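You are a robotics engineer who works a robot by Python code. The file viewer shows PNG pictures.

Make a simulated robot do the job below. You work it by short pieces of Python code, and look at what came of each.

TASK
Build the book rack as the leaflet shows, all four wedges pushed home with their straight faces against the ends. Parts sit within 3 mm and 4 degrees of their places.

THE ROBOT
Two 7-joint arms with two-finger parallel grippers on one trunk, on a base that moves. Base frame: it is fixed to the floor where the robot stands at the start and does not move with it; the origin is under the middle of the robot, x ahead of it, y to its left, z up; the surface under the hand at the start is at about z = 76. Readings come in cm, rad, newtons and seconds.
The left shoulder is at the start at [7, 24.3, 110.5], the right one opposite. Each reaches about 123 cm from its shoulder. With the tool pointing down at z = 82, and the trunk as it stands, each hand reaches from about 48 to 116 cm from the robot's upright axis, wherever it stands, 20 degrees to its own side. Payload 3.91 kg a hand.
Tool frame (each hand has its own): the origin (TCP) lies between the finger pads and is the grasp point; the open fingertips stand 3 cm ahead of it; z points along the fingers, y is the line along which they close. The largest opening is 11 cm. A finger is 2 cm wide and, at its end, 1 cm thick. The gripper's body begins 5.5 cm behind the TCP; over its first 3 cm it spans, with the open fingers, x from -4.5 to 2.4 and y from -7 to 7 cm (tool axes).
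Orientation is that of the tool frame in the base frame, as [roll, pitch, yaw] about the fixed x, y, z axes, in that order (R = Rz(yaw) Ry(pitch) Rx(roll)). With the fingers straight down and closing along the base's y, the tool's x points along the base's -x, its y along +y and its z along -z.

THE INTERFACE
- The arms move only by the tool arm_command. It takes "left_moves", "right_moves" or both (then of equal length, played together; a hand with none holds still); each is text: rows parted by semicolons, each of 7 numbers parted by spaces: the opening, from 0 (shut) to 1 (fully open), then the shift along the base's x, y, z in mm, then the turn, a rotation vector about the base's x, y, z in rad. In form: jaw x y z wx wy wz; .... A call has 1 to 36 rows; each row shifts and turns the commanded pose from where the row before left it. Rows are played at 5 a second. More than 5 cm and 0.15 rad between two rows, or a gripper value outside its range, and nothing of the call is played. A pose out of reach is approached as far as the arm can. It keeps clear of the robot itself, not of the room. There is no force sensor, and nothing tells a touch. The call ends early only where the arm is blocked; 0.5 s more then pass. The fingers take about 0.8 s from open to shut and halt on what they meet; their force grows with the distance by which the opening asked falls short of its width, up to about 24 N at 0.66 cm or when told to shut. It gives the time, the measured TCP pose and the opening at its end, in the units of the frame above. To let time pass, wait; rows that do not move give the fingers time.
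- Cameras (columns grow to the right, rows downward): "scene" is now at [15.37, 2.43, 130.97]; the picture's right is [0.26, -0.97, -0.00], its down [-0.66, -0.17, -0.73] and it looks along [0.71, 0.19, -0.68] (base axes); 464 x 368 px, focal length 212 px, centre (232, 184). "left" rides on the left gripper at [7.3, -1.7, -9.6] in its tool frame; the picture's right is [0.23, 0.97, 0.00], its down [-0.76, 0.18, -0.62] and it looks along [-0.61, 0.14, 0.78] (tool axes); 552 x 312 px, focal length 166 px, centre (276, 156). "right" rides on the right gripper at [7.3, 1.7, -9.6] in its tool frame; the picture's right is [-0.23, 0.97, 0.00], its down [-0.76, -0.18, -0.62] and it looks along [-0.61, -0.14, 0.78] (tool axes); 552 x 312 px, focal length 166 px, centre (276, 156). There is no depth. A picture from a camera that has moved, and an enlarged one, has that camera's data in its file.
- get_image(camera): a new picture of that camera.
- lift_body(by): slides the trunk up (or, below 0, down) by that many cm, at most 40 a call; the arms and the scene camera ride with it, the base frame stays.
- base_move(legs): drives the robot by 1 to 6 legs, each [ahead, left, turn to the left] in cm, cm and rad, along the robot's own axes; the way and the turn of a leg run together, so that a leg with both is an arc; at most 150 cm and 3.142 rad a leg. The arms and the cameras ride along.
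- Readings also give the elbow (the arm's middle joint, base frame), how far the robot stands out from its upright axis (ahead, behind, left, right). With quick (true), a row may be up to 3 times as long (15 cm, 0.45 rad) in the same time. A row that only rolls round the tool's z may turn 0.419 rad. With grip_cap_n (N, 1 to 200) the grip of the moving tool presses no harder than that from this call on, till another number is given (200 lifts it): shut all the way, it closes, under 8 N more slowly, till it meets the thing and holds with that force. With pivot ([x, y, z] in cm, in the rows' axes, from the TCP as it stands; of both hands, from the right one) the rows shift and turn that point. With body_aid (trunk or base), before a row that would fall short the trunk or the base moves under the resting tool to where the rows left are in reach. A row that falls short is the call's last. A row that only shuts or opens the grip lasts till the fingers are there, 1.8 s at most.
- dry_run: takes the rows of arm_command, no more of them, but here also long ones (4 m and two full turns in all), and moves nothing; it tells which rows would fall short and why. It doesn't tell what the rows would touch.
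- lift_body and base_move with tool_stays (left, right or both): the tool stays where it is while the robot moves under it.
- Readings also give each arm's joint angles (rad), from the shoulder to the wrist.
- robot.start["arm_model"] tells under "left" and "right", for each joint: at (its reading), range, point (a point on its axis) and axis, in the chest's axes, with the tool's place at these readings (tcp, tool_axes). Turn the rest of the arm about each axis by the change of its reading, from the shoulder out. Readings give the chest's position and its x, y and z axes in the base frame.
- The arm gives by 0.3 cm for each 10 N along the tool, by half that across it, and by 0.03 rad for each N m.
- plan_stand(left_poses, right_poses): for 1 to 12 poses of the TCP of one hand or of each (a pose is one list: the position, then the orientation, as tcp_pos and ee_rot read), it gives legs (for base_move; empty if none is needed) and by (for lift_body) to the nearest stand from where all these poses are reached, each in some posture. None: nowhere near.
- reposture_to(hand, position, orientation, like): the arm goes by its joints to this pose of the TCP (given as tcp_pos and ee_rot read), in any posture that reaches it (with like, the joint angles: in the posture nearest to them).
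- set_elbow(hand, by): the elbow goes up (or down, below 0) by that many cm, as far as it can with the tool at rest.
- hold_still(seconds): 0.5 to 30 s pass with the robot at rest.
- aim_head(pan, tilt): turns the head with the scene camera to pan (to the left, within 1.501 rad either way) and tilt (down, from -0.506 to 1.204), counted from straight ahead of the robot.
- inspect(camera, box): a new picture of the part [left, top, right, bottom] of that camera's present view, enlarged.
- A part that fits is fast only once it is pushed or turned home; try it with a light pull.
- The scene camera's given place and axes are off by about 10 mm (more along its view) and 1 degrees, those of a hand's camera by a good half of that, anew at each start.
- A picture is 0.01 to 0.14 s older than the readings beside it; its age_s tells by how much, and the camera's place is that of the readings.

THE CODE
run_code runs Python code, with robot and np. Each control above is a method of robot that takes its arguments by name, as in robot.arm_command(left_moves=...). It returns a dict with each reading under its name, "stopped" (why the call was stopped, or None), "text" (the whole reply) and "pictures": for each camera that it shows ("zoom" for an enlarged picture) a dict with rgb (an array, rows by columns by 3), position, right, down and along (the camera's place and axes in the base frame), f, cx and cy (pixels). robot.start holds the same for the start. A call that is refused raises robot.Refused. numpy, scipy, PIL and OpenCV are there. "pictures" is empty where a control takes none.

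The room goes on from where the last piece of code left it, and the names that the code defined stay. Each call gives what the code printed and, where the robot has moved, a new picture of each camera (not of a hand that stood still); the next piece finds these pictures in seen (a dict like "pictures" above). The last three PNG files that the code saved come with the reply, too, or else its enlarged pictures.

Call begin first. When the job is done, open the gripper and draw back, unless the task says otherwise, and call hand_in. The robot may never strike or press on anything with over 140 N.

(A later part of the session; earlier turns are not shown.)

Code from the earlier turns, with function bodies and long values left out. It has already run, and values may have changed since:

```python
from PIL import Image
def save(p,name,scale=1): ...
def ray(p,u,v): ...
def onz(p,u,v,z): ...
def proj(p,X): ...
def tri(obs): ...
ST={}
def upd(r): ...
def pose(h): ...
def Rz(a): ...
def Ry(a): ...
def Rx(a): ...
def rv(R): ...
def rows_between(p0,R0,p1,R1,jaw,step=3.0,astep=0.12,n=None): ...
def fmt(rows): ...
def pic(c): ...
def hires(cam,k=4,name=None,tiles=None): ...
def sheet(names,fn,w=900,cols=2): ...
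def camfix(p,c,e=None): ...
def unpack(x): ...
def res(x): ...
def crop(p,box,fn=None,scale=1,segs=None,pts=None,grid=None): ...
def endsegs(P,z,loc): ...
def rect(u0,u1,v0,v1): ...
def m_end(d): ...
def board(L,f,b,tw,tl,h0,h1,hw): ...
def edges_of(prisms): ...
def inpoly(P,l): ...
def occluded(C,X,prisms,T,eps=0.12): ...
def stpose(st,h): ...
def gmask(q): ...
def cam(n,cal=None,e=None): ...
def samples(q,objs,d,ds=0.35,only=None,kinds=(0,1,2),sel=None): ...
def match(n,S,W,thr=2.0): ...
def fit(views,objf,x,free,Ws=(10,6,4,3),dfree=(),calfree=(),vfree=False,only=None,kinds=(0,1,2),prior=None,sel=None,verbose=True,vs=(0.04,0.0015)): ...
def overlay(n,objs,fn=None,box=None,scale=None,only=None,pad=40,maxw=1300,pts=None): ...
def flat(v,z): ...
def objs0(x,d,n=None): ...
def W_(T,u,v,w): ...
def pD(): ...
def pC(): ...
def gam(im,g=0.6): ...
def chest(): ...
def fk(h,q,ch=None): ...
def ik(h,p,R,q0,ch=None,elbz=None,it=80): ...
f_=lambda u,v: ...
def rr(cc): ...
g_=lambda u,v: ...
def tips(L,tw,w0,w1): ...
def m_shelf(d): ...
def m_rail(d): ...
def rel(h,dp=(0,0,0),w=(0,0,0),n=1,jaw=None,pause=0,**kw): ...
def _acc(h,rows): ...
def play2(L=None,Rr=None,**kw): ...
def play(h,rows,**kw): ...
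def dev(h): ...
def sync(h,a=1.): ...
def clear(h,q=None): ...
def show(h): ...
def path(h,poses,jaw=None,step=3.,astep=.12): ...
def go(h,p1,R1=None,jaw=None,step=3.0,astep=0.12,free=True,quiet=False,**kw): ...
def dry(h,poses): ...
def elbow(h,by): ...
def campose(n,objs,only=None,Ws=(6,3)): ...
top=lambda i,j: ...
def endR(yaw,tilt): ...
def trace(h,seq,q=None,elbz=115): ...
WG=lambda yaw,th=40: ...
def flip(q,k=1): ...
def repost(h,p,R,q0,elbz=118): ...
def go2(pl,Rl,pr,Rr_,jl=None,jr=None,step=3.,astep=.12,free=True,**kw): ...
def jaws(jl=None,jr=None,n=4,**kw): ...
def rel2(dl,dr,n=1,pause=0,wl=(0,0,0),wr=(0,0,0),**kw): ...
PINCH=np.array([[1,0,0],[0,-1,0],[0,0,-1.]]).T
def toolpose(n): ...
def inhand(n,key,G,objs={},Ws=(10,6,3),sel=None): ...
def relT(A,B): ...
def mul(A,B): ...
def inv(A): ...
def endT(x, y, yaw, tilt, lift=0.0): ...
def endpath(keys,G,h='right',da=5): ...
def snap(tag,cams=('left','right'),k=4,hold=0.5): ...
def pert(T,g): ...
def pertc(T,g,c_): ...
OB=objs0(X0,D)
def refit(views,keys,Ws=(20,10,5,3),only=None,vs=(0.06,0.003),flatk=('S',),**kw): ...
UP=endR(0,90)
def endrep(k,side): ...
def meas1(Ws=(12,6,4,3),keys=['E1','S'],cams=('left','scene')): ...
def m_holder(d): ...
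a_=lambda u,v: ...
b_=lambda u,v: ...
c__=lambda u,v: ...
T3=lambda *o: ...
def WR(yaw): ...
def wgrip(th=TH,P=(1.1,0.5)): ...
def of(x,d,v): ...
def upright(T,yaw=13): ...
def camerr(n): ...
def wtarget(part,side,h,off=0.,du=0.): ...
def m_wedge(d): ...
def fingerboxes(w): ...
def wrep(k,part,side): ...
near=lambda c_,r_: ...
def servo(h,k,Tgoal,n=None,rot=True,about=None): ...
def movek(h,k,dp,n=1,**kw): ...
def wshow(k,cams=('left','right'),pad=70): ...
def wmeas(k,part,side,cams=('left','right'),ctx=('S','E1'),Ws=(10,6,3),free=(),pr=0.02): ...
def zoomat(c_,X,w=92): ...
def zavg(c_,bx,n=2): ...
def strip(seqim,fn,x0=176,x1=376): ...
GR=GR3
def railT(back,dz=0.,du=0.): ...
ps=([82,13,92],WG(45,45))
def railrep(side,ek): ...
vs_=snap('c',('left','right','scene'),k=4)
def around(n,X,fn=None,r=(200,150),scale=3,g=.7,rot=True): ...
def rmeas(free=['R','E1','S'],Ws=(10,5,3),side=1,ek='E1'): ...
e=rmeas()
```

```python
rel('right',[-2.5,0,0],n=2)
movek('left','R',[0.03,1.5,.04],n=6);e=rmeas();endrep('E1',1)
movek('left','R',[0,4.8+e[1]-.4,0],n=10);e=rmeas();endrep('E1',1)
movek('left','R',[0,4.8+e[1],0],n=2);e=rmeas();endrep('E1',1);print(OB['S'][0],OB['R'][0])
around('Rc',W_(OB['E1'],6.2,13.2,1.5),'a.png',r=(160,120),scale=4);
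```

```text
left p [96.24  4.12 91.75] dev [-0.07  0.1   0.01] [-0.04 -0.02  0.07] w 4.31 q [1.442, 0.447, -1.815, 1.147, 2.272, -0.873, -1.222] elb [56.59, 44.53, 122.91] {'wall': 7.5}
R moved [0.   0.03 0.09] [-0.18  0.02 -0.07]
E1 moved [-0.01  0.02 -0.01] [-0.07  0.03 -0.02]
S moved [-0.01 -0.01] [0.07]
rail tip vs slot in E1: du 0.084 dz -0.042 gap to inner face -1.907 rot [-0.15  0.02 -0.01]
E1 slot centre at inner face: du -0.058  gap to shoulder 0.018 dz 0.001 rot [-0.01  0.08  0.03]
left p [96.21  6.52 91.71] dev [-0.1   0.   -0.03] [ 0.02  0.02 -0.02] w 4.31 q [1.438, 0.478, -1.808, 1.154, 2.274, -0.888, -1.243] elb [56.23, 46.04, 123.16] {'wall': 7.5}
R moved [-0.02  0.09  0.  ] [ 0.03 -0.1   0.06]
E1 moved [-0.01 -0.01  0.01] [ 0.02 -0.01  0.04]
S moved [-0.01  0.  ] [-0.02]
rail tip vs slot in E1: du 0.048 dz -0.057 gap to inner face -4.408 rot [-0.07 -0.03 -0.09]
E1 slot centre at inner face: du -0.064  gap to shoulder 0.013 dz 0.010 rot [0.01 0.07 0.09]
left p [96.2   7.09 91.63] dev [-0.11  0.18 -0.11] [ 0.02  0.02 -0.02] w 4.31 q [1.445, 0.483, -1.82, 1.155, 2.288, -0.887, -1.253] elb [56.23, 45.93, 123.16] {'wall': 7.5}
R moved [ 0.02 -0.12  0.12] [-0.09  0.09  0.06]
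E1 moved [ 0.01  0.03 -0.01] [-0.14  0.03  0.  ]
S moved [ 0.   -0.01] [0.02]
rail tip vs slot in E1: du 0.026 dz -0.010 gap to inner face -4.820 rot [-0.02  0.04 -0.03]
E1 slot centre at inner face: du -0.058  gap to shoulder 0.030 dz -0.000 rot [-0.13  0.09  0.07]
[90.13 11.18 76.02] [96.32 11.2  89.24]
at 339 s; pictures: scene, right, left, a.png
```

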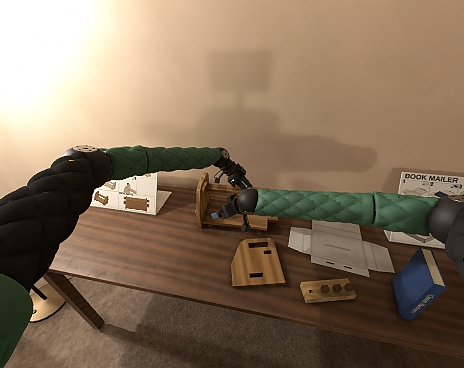

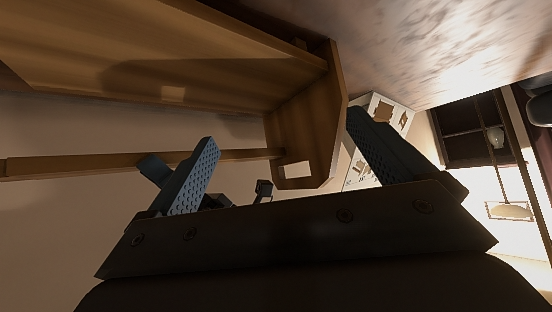

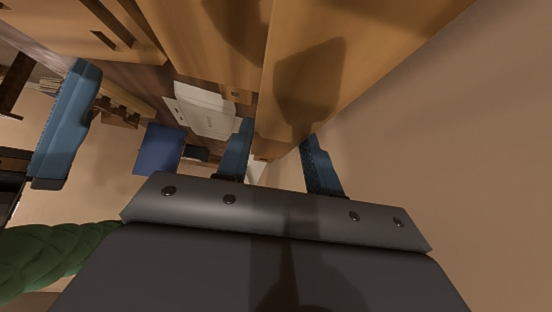

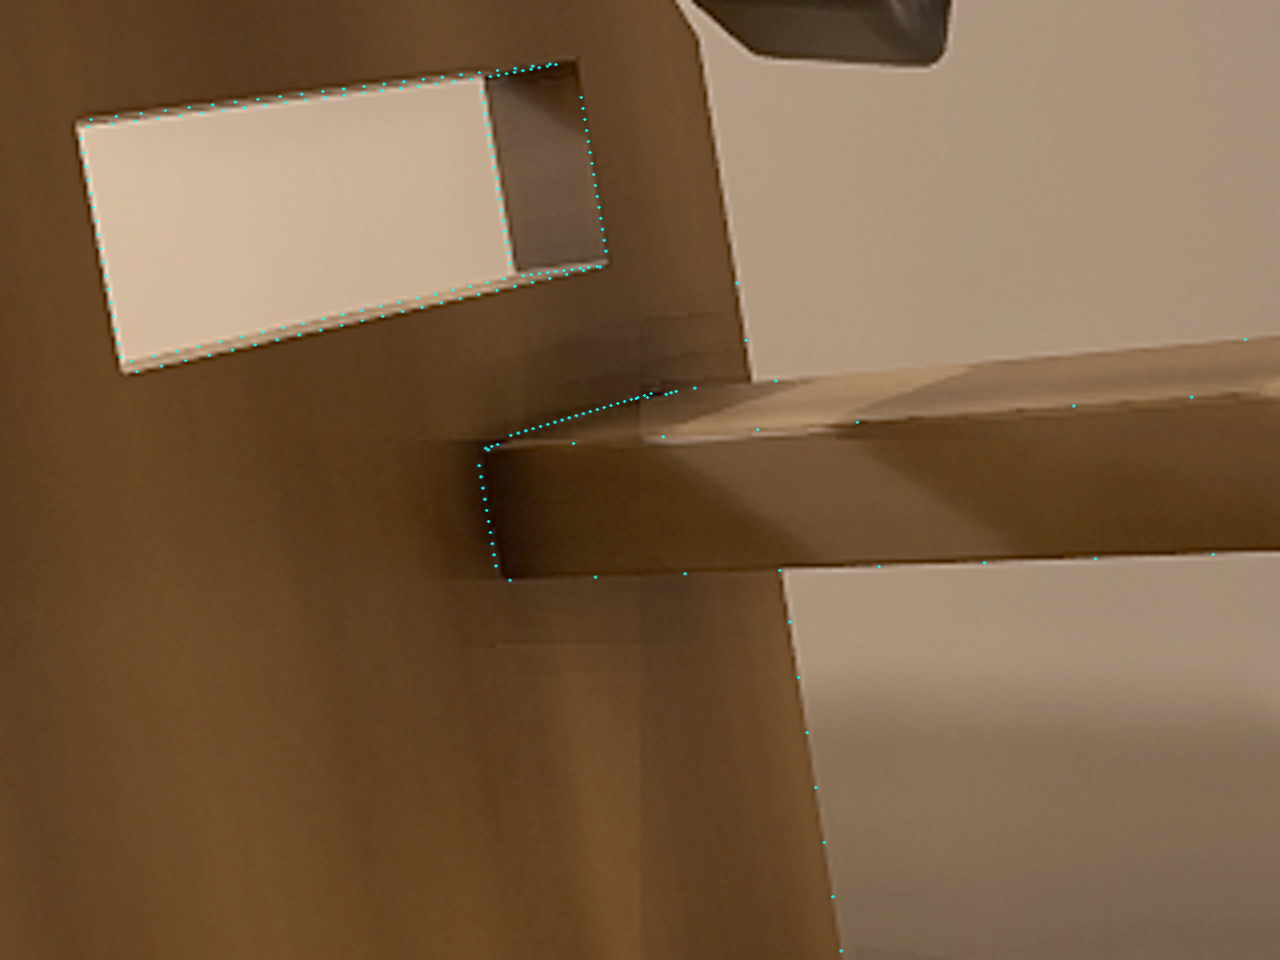

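```python
TE=OB['E2'];Rp=TE[1]@PINCH
pp=W_(TE,1.0,19.45,0);pp[2]=79.2
seq=[([72,6,96],WG(60,20)),(pp+[-2,0,14],Rp),(pp+[0,0,3],Rp)]
trace('right',seq,elbz=120)
if dry('right',seq):
    play('right',path('right',seq[:2],jaw=3.4/11));show('right');sync('right',.3)
    elbow('right',10)
    go('right',*seq[2],step=2)
    snap('f',('right',));campose('Rf',OB,only=['E2','S']);print(camerr('Rf'))
    t_,R_=toolpose('Rf');print(TE[1].T@(t_-TE[0]),np.degrees(rv(R_@Rp.T)))
    overlay('Rf',OB,'a.png',only=['E2']);
```

```text
[72  6 96] [ 1.36  0.51 -1.63  1.86  1.22 -1.13  0.35] 0.0 [ 55.26 -47.42 120.  ] {}
[74.62  2.08 93.2 ] [ 1.37  0.45 -1.65  1.7   1.36 -1.43 -0.51] 0.0 [ 56.78 -44.02 120.  ] {}
[76.62  2.08 82.2 ] [ 1.39  0.37 -1.88  1.55  1.4  -1.2  -0.55] 0.0 [ 58.09 -40.43 120.  ] {}
every row is in reach
right p [74.47  2.15 93.11] dev [-0.15  0.07 -0.09] [ 0.17  0.31 -0.04] w 3.39 q [1.595, 0.401, -1.948, 1.719, 1.531, -1.201, -0.466] elb [58.29, -42.37, 131.16] {}
right p [74.46  2.13 93.13] dev [-0.11  0.03 -0.04] [ 0.21 -0.19 -0.03] w 3.39 q [1.794, 0.298, -2.215, 1.724, 1.712, -0.97, -0.473] elb [58.85, -37.66, 140.61] {}
right p [76.41  2.15 82.12] dev [-0.21  0.07 -0.08] [ 0.14 -0.12  0.08] w 3.39 q [1.618, 0.272, -2.206, 1.581, 1.606, -0.941, -0.501] elb [59.75, -35.47, 131.06] {}
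(array([-0.12,  0.01, -0.1 ]), array([ 0.15, -0.02, -0.  ]))
[ 0.93 19.28  5.26] [ 0.19 -0.06  0.02]
at 346 s; pictures: scene, right, a.png
```

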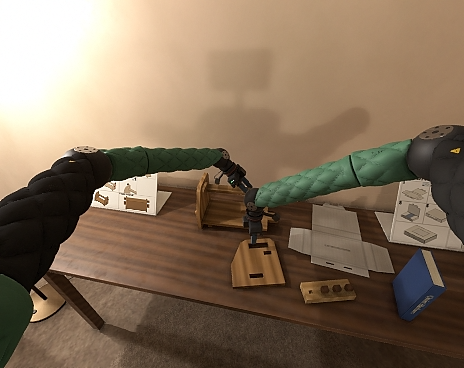

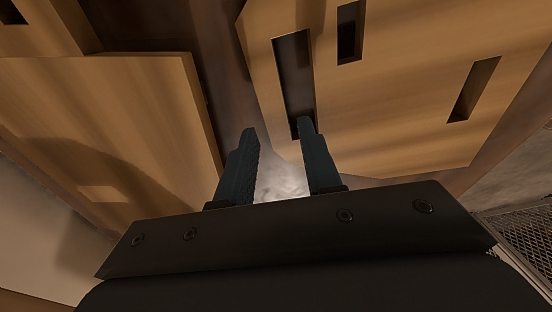

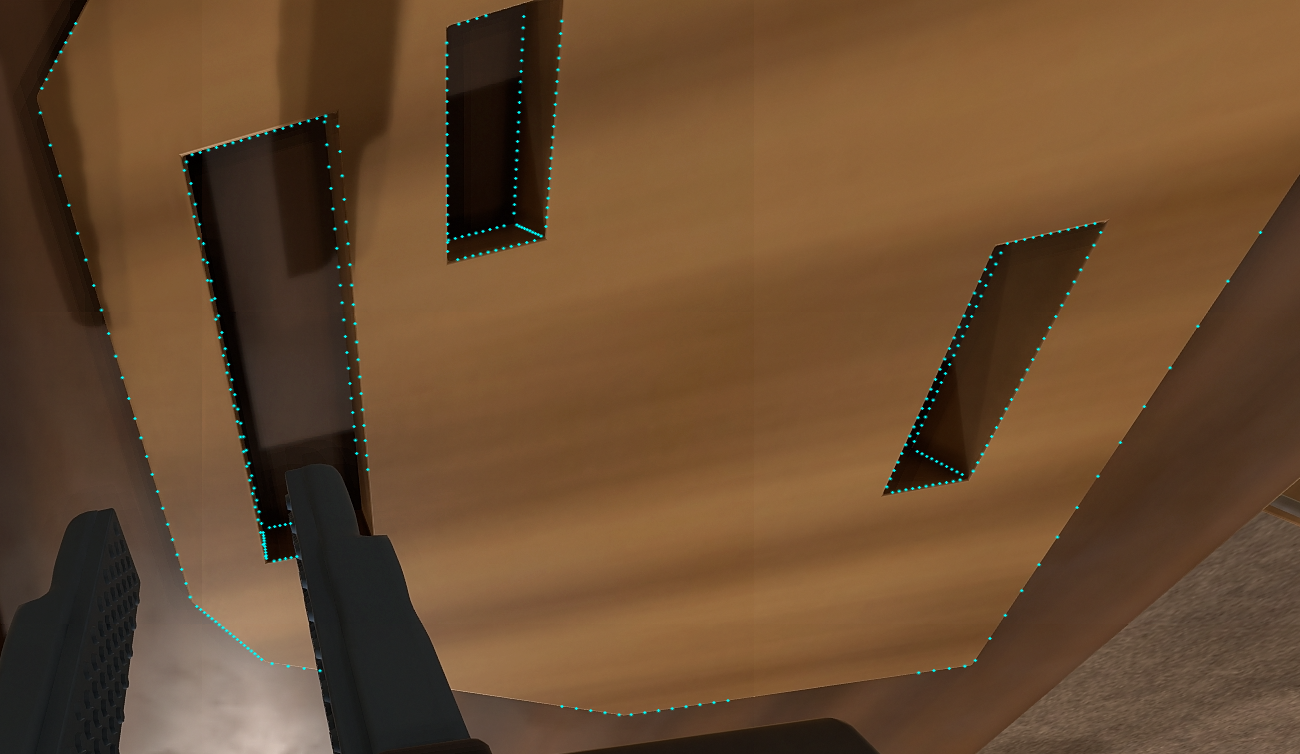

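```python
go('right',pp+[.08,0,.02],Rp,step=1)
jaws(None,0,6,grip_cap_n=200)
G0=(np.array([-1.0,19.45,2.35]),PINCH.T)
snap('f',('right',));G2=inhand('Rf','E2',G0,Ws=(30,20,10,5,3));print(G2[0],np.degrees(rv(G2[1]@PINCH)))
c0=W_(TE,1,19.45,0);print(c0)
ps=endpath([(c0[0],c0[1],-77.5,0,.0),(c0[0]-.2,c0[1],-77.5,10,.05),(73,2,-77.5,45,.1),(70,3,-72,70,.1)],G2,da=4)
ps2=endpath([(70,3,-72,70,.1),(68,4,-62,90,.4),(68,4,-45,90,1),(68,2,-22,90,1),(68,0,0,90,1),(70,-11.5,0,90,1),(91.1,-11.5,0,90,1)],G2,da=3.5)
if dry('right',(ps+ps2)[2::3]):
    play('right',path('right',ps));show('right')
    snap('f',('right',));G=inhand('Rf','E2',G2,Ws=(25,12,5,3));print(G[0],np.degrees(rv(G[1]@PINCH)))
    overlay('Rf',{'E2':mul(pose('right'),G)},'a.png');
```

```text
right p [76.69  1.92 79.02] dev [-0.01 -0.16 -0.2 ] [ 0.12 -0.01  0.08] w 3.39 q [1.562, 0.269, -2.194, 1.541, 1.569, -0.939, -0.51] elb [59.56, -35.79, 128.29] {}
right p [76.56  2.02 79.03] dev [-0.13 -0.01 -0.13] [ 0.08 -0.01  0.05] w 2.06 q [1.564, 0.269, -2.194, 1.541, 1.571, -0.941, -0.51] elb [59.56, -35.79, 128.29] {}
{'Rf/E2': (187, 0.3)}
shift (own axes) [0.04 0.1  0.29] [ 0.05 -0.11  0.03]
[-0.96 19.35  2.06] [ 0.05  0.11 -0.03]
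[76.62  2.08 76.81]
every row is in reach
right p [68.2   2.52 95.26] dev [ 0.07  0.1  -0.01] [ 0.1   0.05 -0.17] w 2.06 q [1.531, 0.473, -2.176, 2.155, -0.143, -1.344, 0.442] elb [56.8, -46.0, 127.16] {}
{'Rf/E2': (175, 0.45)}
shift (own axes) [ 0.05 -0.19  0.01] [-0.66 -0.27  0.17]
[-0.91 19.53  2.05] [-0.61  0.38 -0.19]
at 354 s; pictures: scene, right, a.png
```

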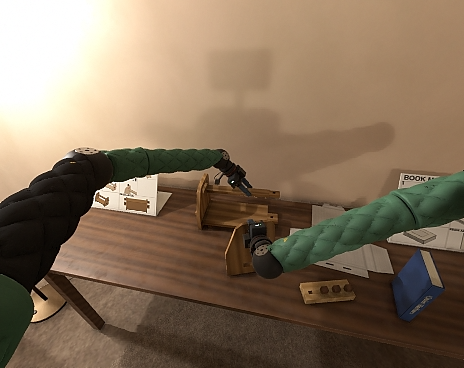

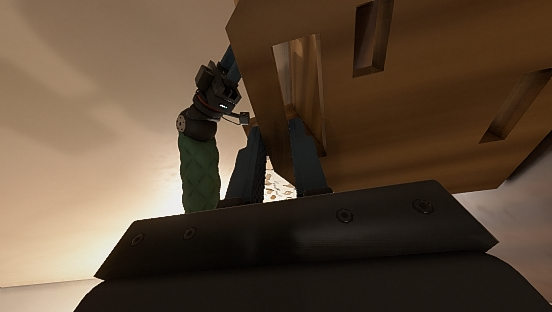

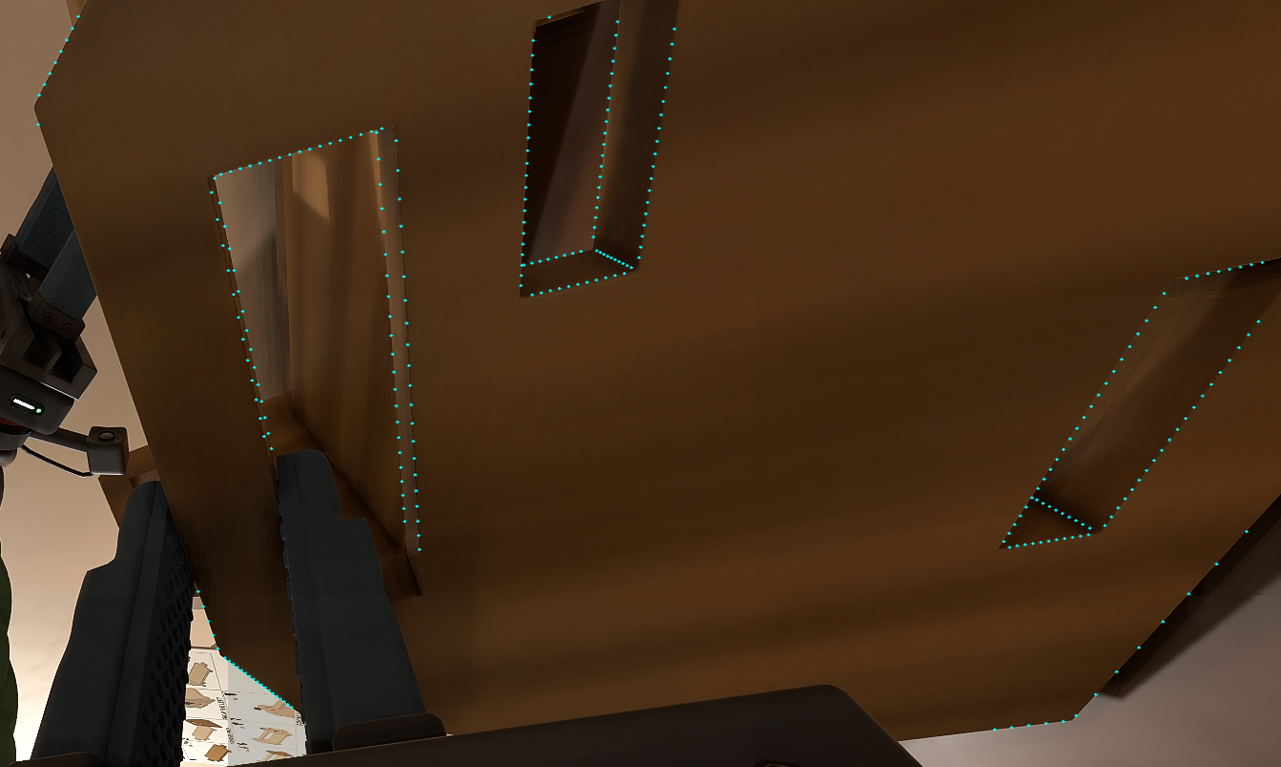

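```python
G2=G
ps=endpath([(70,3,-72,70,.1),(68,4,-62,90,.4),(68,4,-45,90,1),(68,3,-22,90,1),(69,1,0,90,1)],G2,da=3)
play('right',path('right',ps));show('right')
snap('f',('right',));G2=inhand('Rf','E2',G2,Ws=(25,12,5,3));print(G2[0],np.degrees(rv(G2[1]@PINCH)))
ps=endpath([(69,1,0,90,1),(71,-11.4,0,90,1.2),(91.1,-11.4,0,90,1.2)],G2)
trace('right',ps[5::4],elbz=ST['right_elbow'][2]);dry('right',ps)
```

```text
right p [68.97 -1.4  96.51] dev [-0.02 -0.15 -0.02] [ 0.06 -0.13 -0.03] w 2.06 q [1.592, 0.665, -2.278, 1.827, -2.286, -0.757, 1.967] elb [51.76, -55.3, 129.05] {}
{'Rf/E2': (194, 0.26)}
shift (own axes) [ 0.1 -0.2 -0.2] [0.33 0.27 0.01]
[-0.81 19.74  2.25] [-0.28  0.1  -0.21]
[ 70.6  -11.97  96.91] [ 1.6   0.8  -2.29  1.77 -2.49 -0.86  2.15] 0.0 [ 47.13 -61.37 128.88] {}
[ 76.36 -13.74  96.94] [ 1.6   0.76 -2.28  1.62 -2.51 -0.95  2.23] 0.0 [ 48.8  -59.51 128.88] {'book': 5.9}
[ 83.67 -13.74  96.94] [ 1.6   0.65 -2.31  1.42 -2.48 -1.06  2.3 ] 0.0 [ 52.3  -54.92 128.88] {}
[ 90.98 -13.74  96.94] [ 1.6   0.51 -2.4   1.19 -2.38 -1.2   2.35] 0.0 [ 56.   -48.62 128.88] {}
every row is in reach
at 361 s; pictures: scene, right, 2956_zoom.png, 2957_zoom.png, 2958_zoom.png
```

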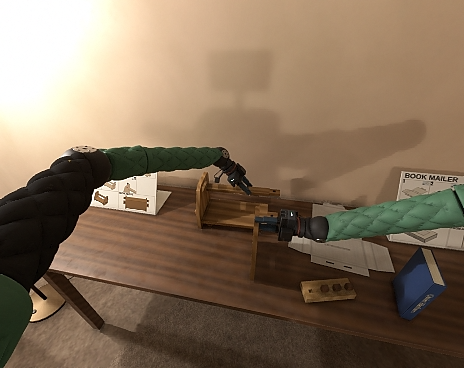

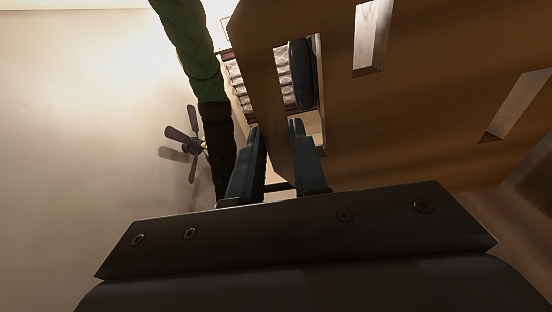

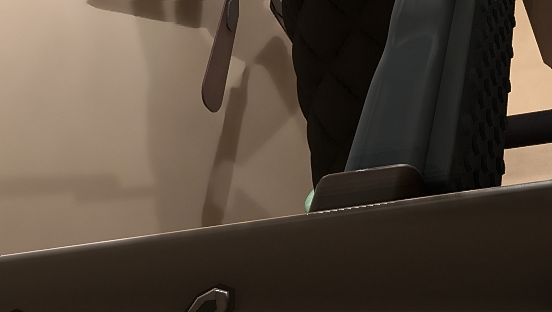

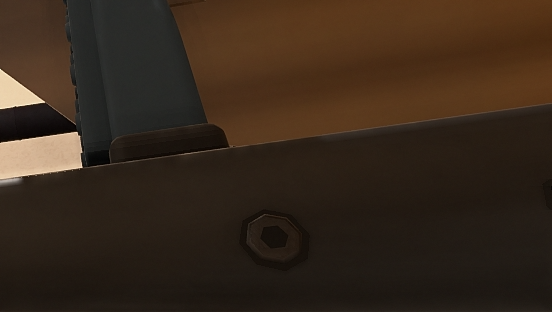

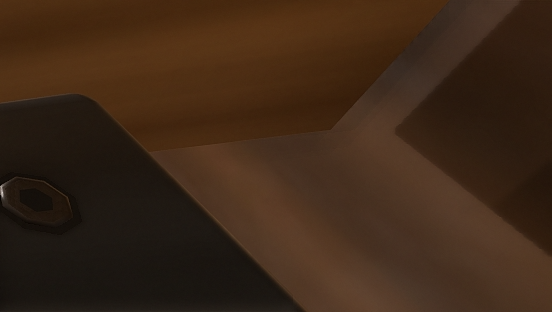

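```python
play('right',path('right',ps,step=2));show('right');sync('right',.3)
go('right',*mul(endT(91.1,-11.0,0,90,.4),inv(G2)),step=1)
OB['E2']=mul(pose('right'),G2)
def e2rep():
    T=relT(OB['E2'],OB['S']);tip=W_(T,0,-19.8,3.58)
    print('shelf tip vs slot in E2: du %.3f dz %.3f gap %.3f'%(tip[0],tip[1]-3.6,-tip[2]-.8),'E2 rot',np.degrees(rv(relT(OB['S'],OB['E2'])[1]@UP.T)))
    return np.array([tip[0],-tip[2]-.8,tip[1]-3.6]),railrep(-1,'E2')
def e2meas(free=['E2','R','S','E1'],Ws=(10,5,3),verbose=False):
    vs_=snap('c',('left','right','scene'),k=4)
    refit(vs_,free,Ws=Ws,only=['S','E1','E2','R','H'],verbose=verbose,prior=lambda x,d:np.concatenate([x[k][:3]/0.1 for k in('E1',) if k in x]+[x[k][3:]/0.003 for k in('E1',) if k in x]+[[0]]));return e2rep()
e2meas(Ws=(20,10,5,3),verbose=True)
Image.fromarray(gam(overlay('Lc',OB,None,box=[650,150,1400,750]),.7)[::-1,::-1]).save('a.png');Image.fromarray(gam(overlay('Rc',OB,None,box=[850,0,2208,800]),.6)).save('b.png');overlay('Sc',OB,'c.png',only=['S','E1','E2','R']);
```

```text
right p [ 91.16 -13.87  96.92] dev [ 0.18 -0.13 -0.02] [0.23 0.14 0.07] w 2.06 q [1.588, 0.553, -2.321, 1.225, -2.449, -1.157, 2.37] elb [54.52, -50.51, 128.61] {}
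right p [ 91.23 -13.39  96.18] dev [ 0.25 -0.05  0.04] [0.23 0.14 0.07] w 2.06 q [1.576, 0.545, -2.32, 1.216, -2.445, -1.157, 2.363] elb [54.67, -49.8, 128.06] {}
{'Lc/E2': (102, 0.22), 'Lc/S': (86, 0.18), 'Lc/R': (70, 0.29), 'Lc/H': (131, 0.34), 'Rc/E1': (16, 0.1), 'Rc/E2': (151, 0.31), 'Rc/R': (39, 0.24), 'Sc/E1': (228, 0.12), 'Sc/E2': (283, 0.23), 'Sc/S': (257, 0.21), 'Sc/R': (138, 0.26), 'Sc/H': (137, 0.32)}
E2 moved [-0.19  0.03  0.25] [ 0.14  0.04 -0.19]
R moved [ 0.1  -0.21  0.02] [ 0.04 -0.21 -0.13]
S moved [ 0.11 -0.01] [-0.15]
E1 moved [ 0.13 -0.06  0.01] [0.06 0.   0.  ]
shelf tip vs slot in E2: du -0.117 dz -0.738 gap 1.501 E2 rot [0.37 0.18 0.58]
rail tip vs slot in E2: du -0.144 dz -0.618 gap to inner face 1.399 rot [-0.48 -0.26 -0.52]
at 367 s; pictures: scene, right, a.png, b.png, c.png
```

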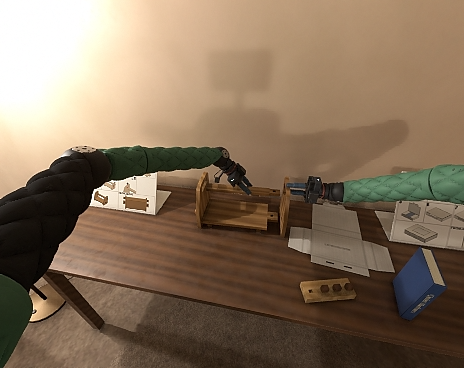

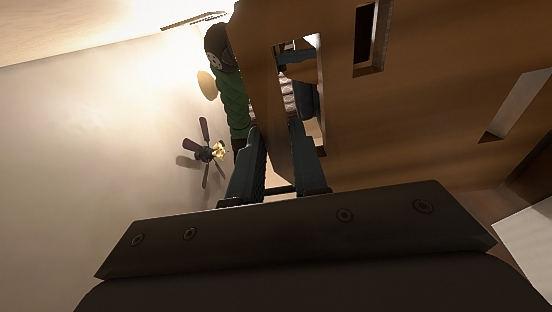

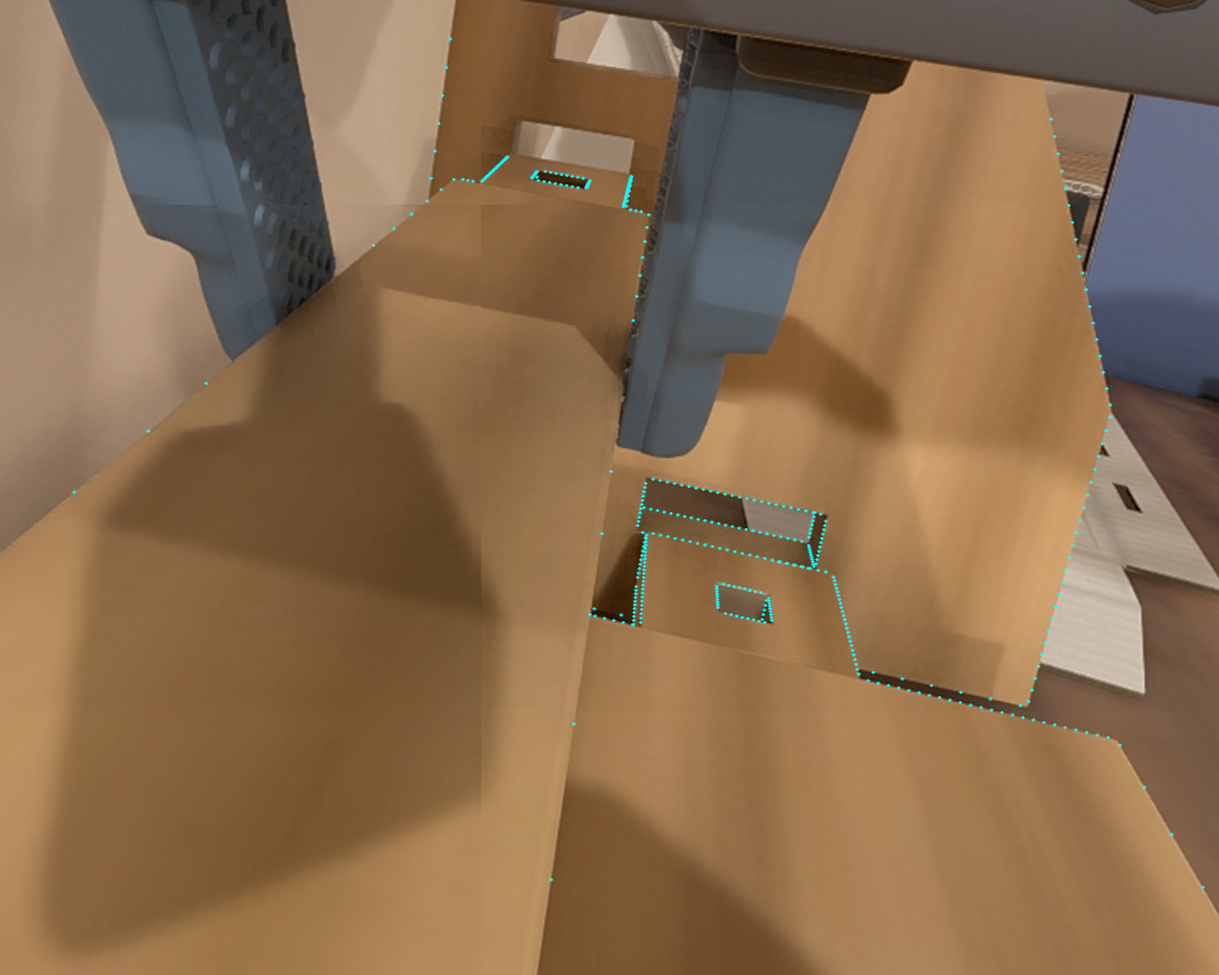

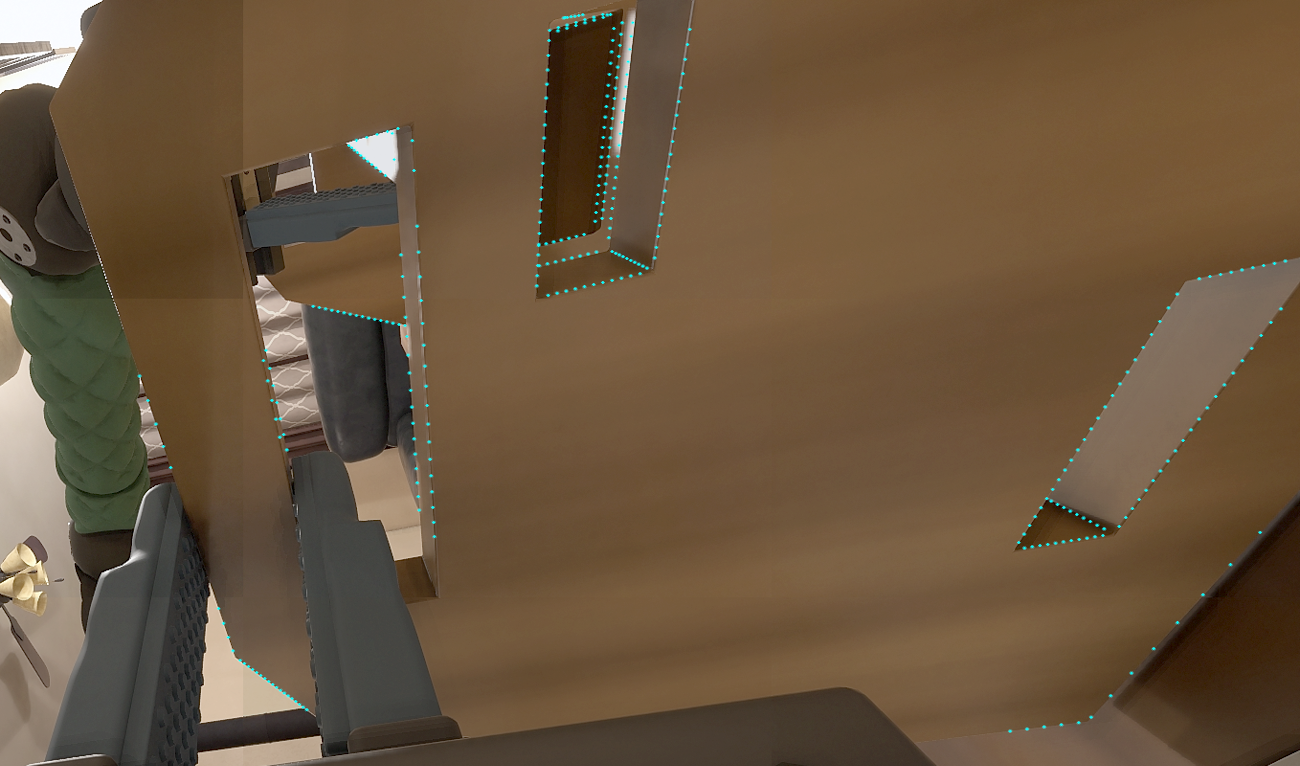

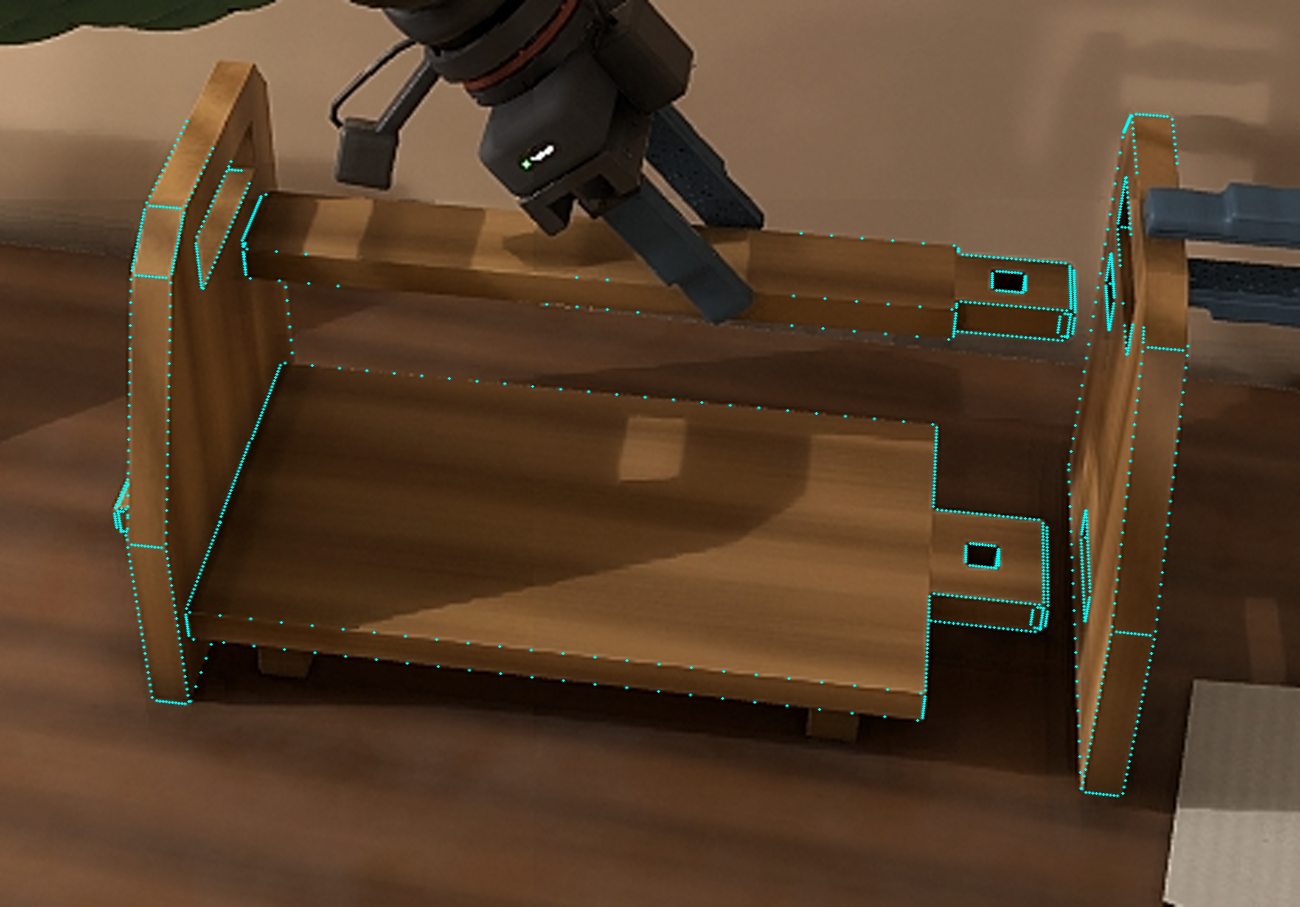

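```python
def e2goal(gap,lean,dz=0.,du=0.):
    R=Rx(lean)@UP;return mul(OB['S'],(np.array([du,-19.8-gap,3.6+dz])-R@[0,3.6,-.8],R))
servo('right','E2',e2goal(.3,2.2,.14));es,er=e2meas(Ws=(14,7,4,3))
for i in range(4):
    if abs(es[0])<0.035 and -0.17<es[2]<0.05: break
    movek('right','E2',[es[0]*.7,min(es[1]-.15,.1),(es[2]+.1)*.8]);es,er=e2meas()
Image.fromarray(gam(overlay('Lc',OB,None,box=[830,230,1200,720]),.7)[::-1,::-1]).save('a.png')
```

```text
right p [ 90.93 -12.51  95.44] dev [ 0.08  0.15 -0.04] [ 0.05  0.05 -0.17] w 2.06 q [1.553, 0.543, -2.299, 1.215, -2.426, -1.157, 2.339] elb [54.63, -49.73, 126.89] {}
E2 moved [ 0.1  -0.15  0.03] [-0.16 -0.02  0.02]
R moved [ 0.    0.01 -0.01] [-0.04  0.02  0.01]
S moved [0.01 0.01] [-0.06]
E1 moved [0.03 0.01 0.01] [ 0.05  0.01 -0.04]
shelf tip vs slot in E2: du -0.082 dz -0.131 gap 0.305 E2 rot [ 1.93 -0.06 -0.14]
rail tip vs slot in E2: du -0.048 dz -0.039 gap to inner face 0.551 rot [-2.07  0.    0.27]
right p [ 90.92 -12.46  95.4 ] dev [ 0.13  0.1  -0.05] [-0.13  0.06 -0.12] w 2.06 q [1.552, 0.543, -2.299, 1.216, -2.424, -1.155, 2.337] elb [54.72, -49.79, 126.88] {}
E2 moved [-0.03  0.08 -0.  ] [ 0.03  0.01 -0.11]
R moved [-0.    0.01  0.01] [-0.02  0.02 -0.02]
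S moved [-0.    0.01] [0.01]
E1 moved [-0.    0.01  0.01] [ 0.02 -0.   -0.03]
shelf tip vs slot in E2: du -0.021 dz -0.136 gap 0.217 E2 rot [ 1.95 -0.06 -0.15]
rail tip vs slot in E2: du 0.001 dz -0.029 gap to inner face 0.470 rot [-2.12  0.01  0.25]
at 369 s; pictures: scene, right, a.png
```

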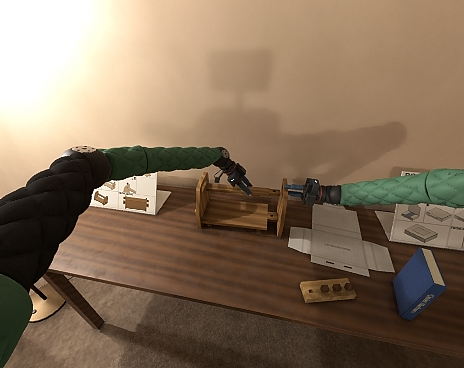

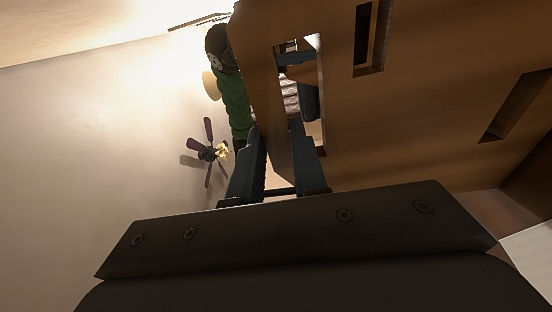

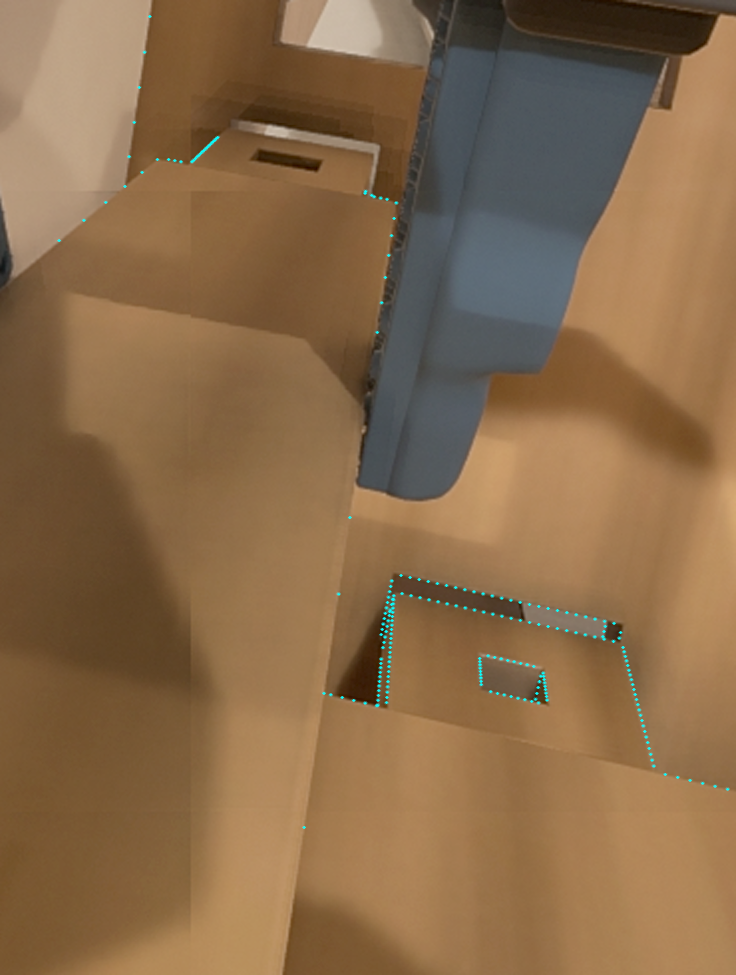

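```python
S_before=OB['S'][0].copy()
movek('right','E2',[0.02,.4,-.02],n=2);es,er=e2meas();print(OB['S'][0]-S_before)
Image.fromarray(gam(overlay('Lc',OB,None,box=[830,230,1200,720]),.7)[::-1,::-1]).save('a.png');around('Rc',W_(OB['E2'],6.2,13.2,0),'b.png',r=(200,200),scale=2.5,g=.55,rot=False);
```

```text
right p [ 90.85 -12.16  95.44] dev [0.04 0.   0.01] [-0.47 -0.06 -0.06] w 2.06 q [1.555, 0.539, -2.3, 1.222, -2.426, -1.145, 2.335] elb [54.73, -49.7, 127.36] {}
E2 moved [-0.04  0.08 -0.03] [-0.02 -0.04 -0.17]
R moved [ 0.   -0.02 -0.  ] [-0.02  0.01 -0.02]
S moved [-0.   -0.02] [-0.03]
E1 moved [ 0.01 -0.   -0.  ] [ 0.01 -0.01 -0.01]
shelf tip vs slot in E2: du 0.060 dz -0.104 gap -0.073 E2 rot [ 1.59 -0.21 -0.12]
rail tip vs slot in E2: du 0.115 dz -0.006 gap to inner face 0.116 rot [-1.78  0.17  0.22]
[-0.   -0.02  0.  ]
at 371 s; pictures: scene, right, a.png, b.png
```

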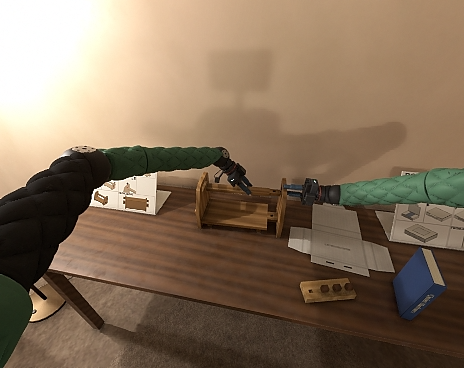

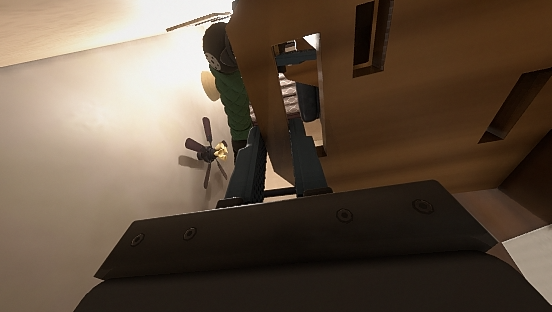

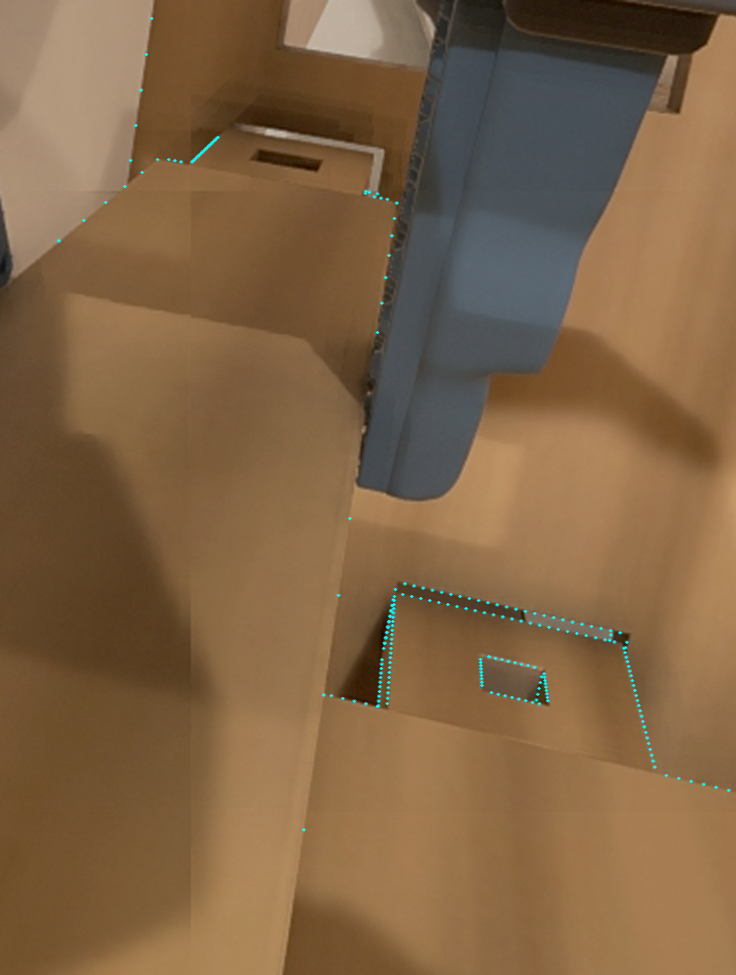

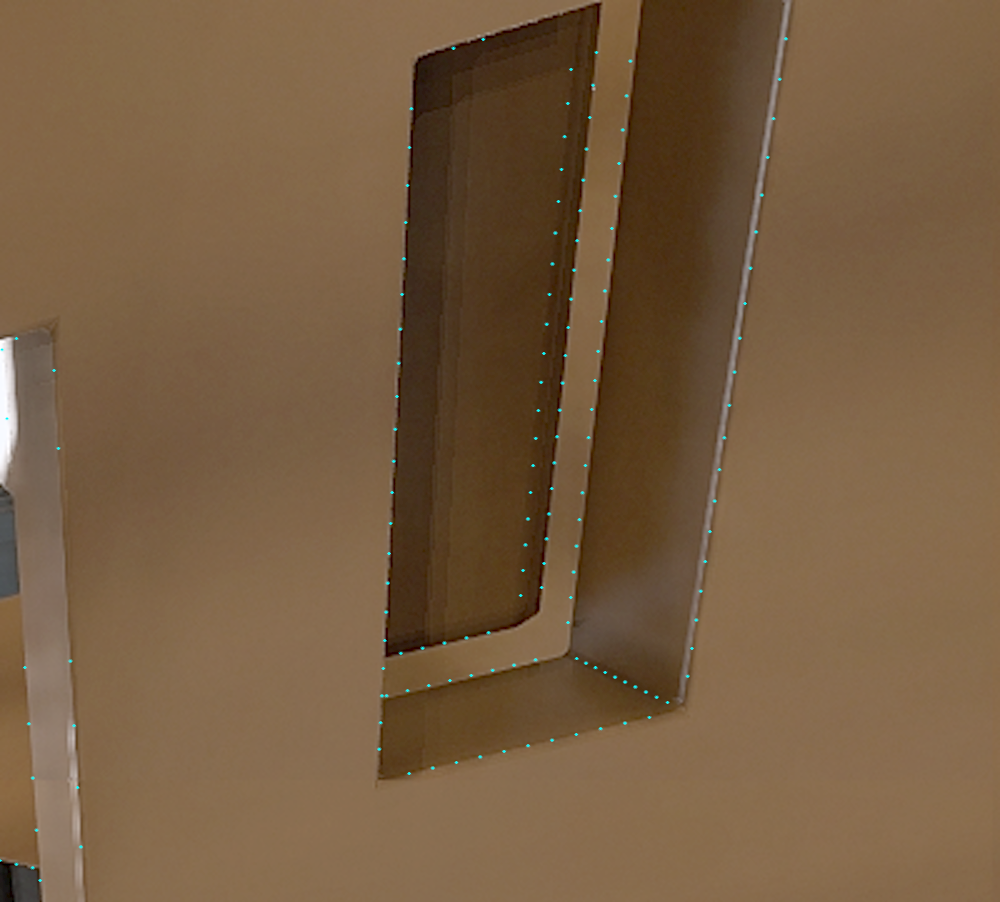

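```python
movek('right','E2',[0.1,0.02,0],n=1);es,er=e2meas();print(OB['S'][0]-S_before)
for i in range(3):
    if abs(er[0])<0.04 or er[1]<-0.1: break
    movek('right','E2',[er[0]*.7,0,0]);es,er=e2meas()
Image.fromarray(gam(overlay('Lc',OB,None,box=[830,230,1200,720]),.7)[::-1,::-1]).save('a.png');around('Rc',W_(OB['E2'],6.2,13.2,0),'b.png',r=(200,200),scale=2.5,g=.55,rot=False);
```

```text
right p [ 90.9  -12.07  95.32] dev [-0.01  0.07 -0.11] [-0.24 -0.   -0.17] w 2.06 q [1.552, 0.538, -2.299, 1.216, -2.424, -1.148, 2.337] elb [54.94, -49.72, 127.07] {}
E2 moved [ 0.06 -0.09  0.06] [-0.12  0.14  0.11]
R moved [ 0.01 -0.    0.01] [0.04 0.03 0.01]
S moved [ 0.02 -0.01] [0.]
E1 moved [ 0.01 -0.02  0.01] [ 0.02 -0.   -0.02]
shelf tip vs slot in E2: du -0.004 dz -0.056 gap -0.133 E2 rot [ 1.7  -0.01 -0.13]
rail tip vs slot in E2: du 0.009 dz 0.057 gap to inner face 0.081 rot [-1.85 -0.    0.24]
[ 0.02 -0.03  0.  ]
at 372 s; pictures: scene, a.png, b.png
```

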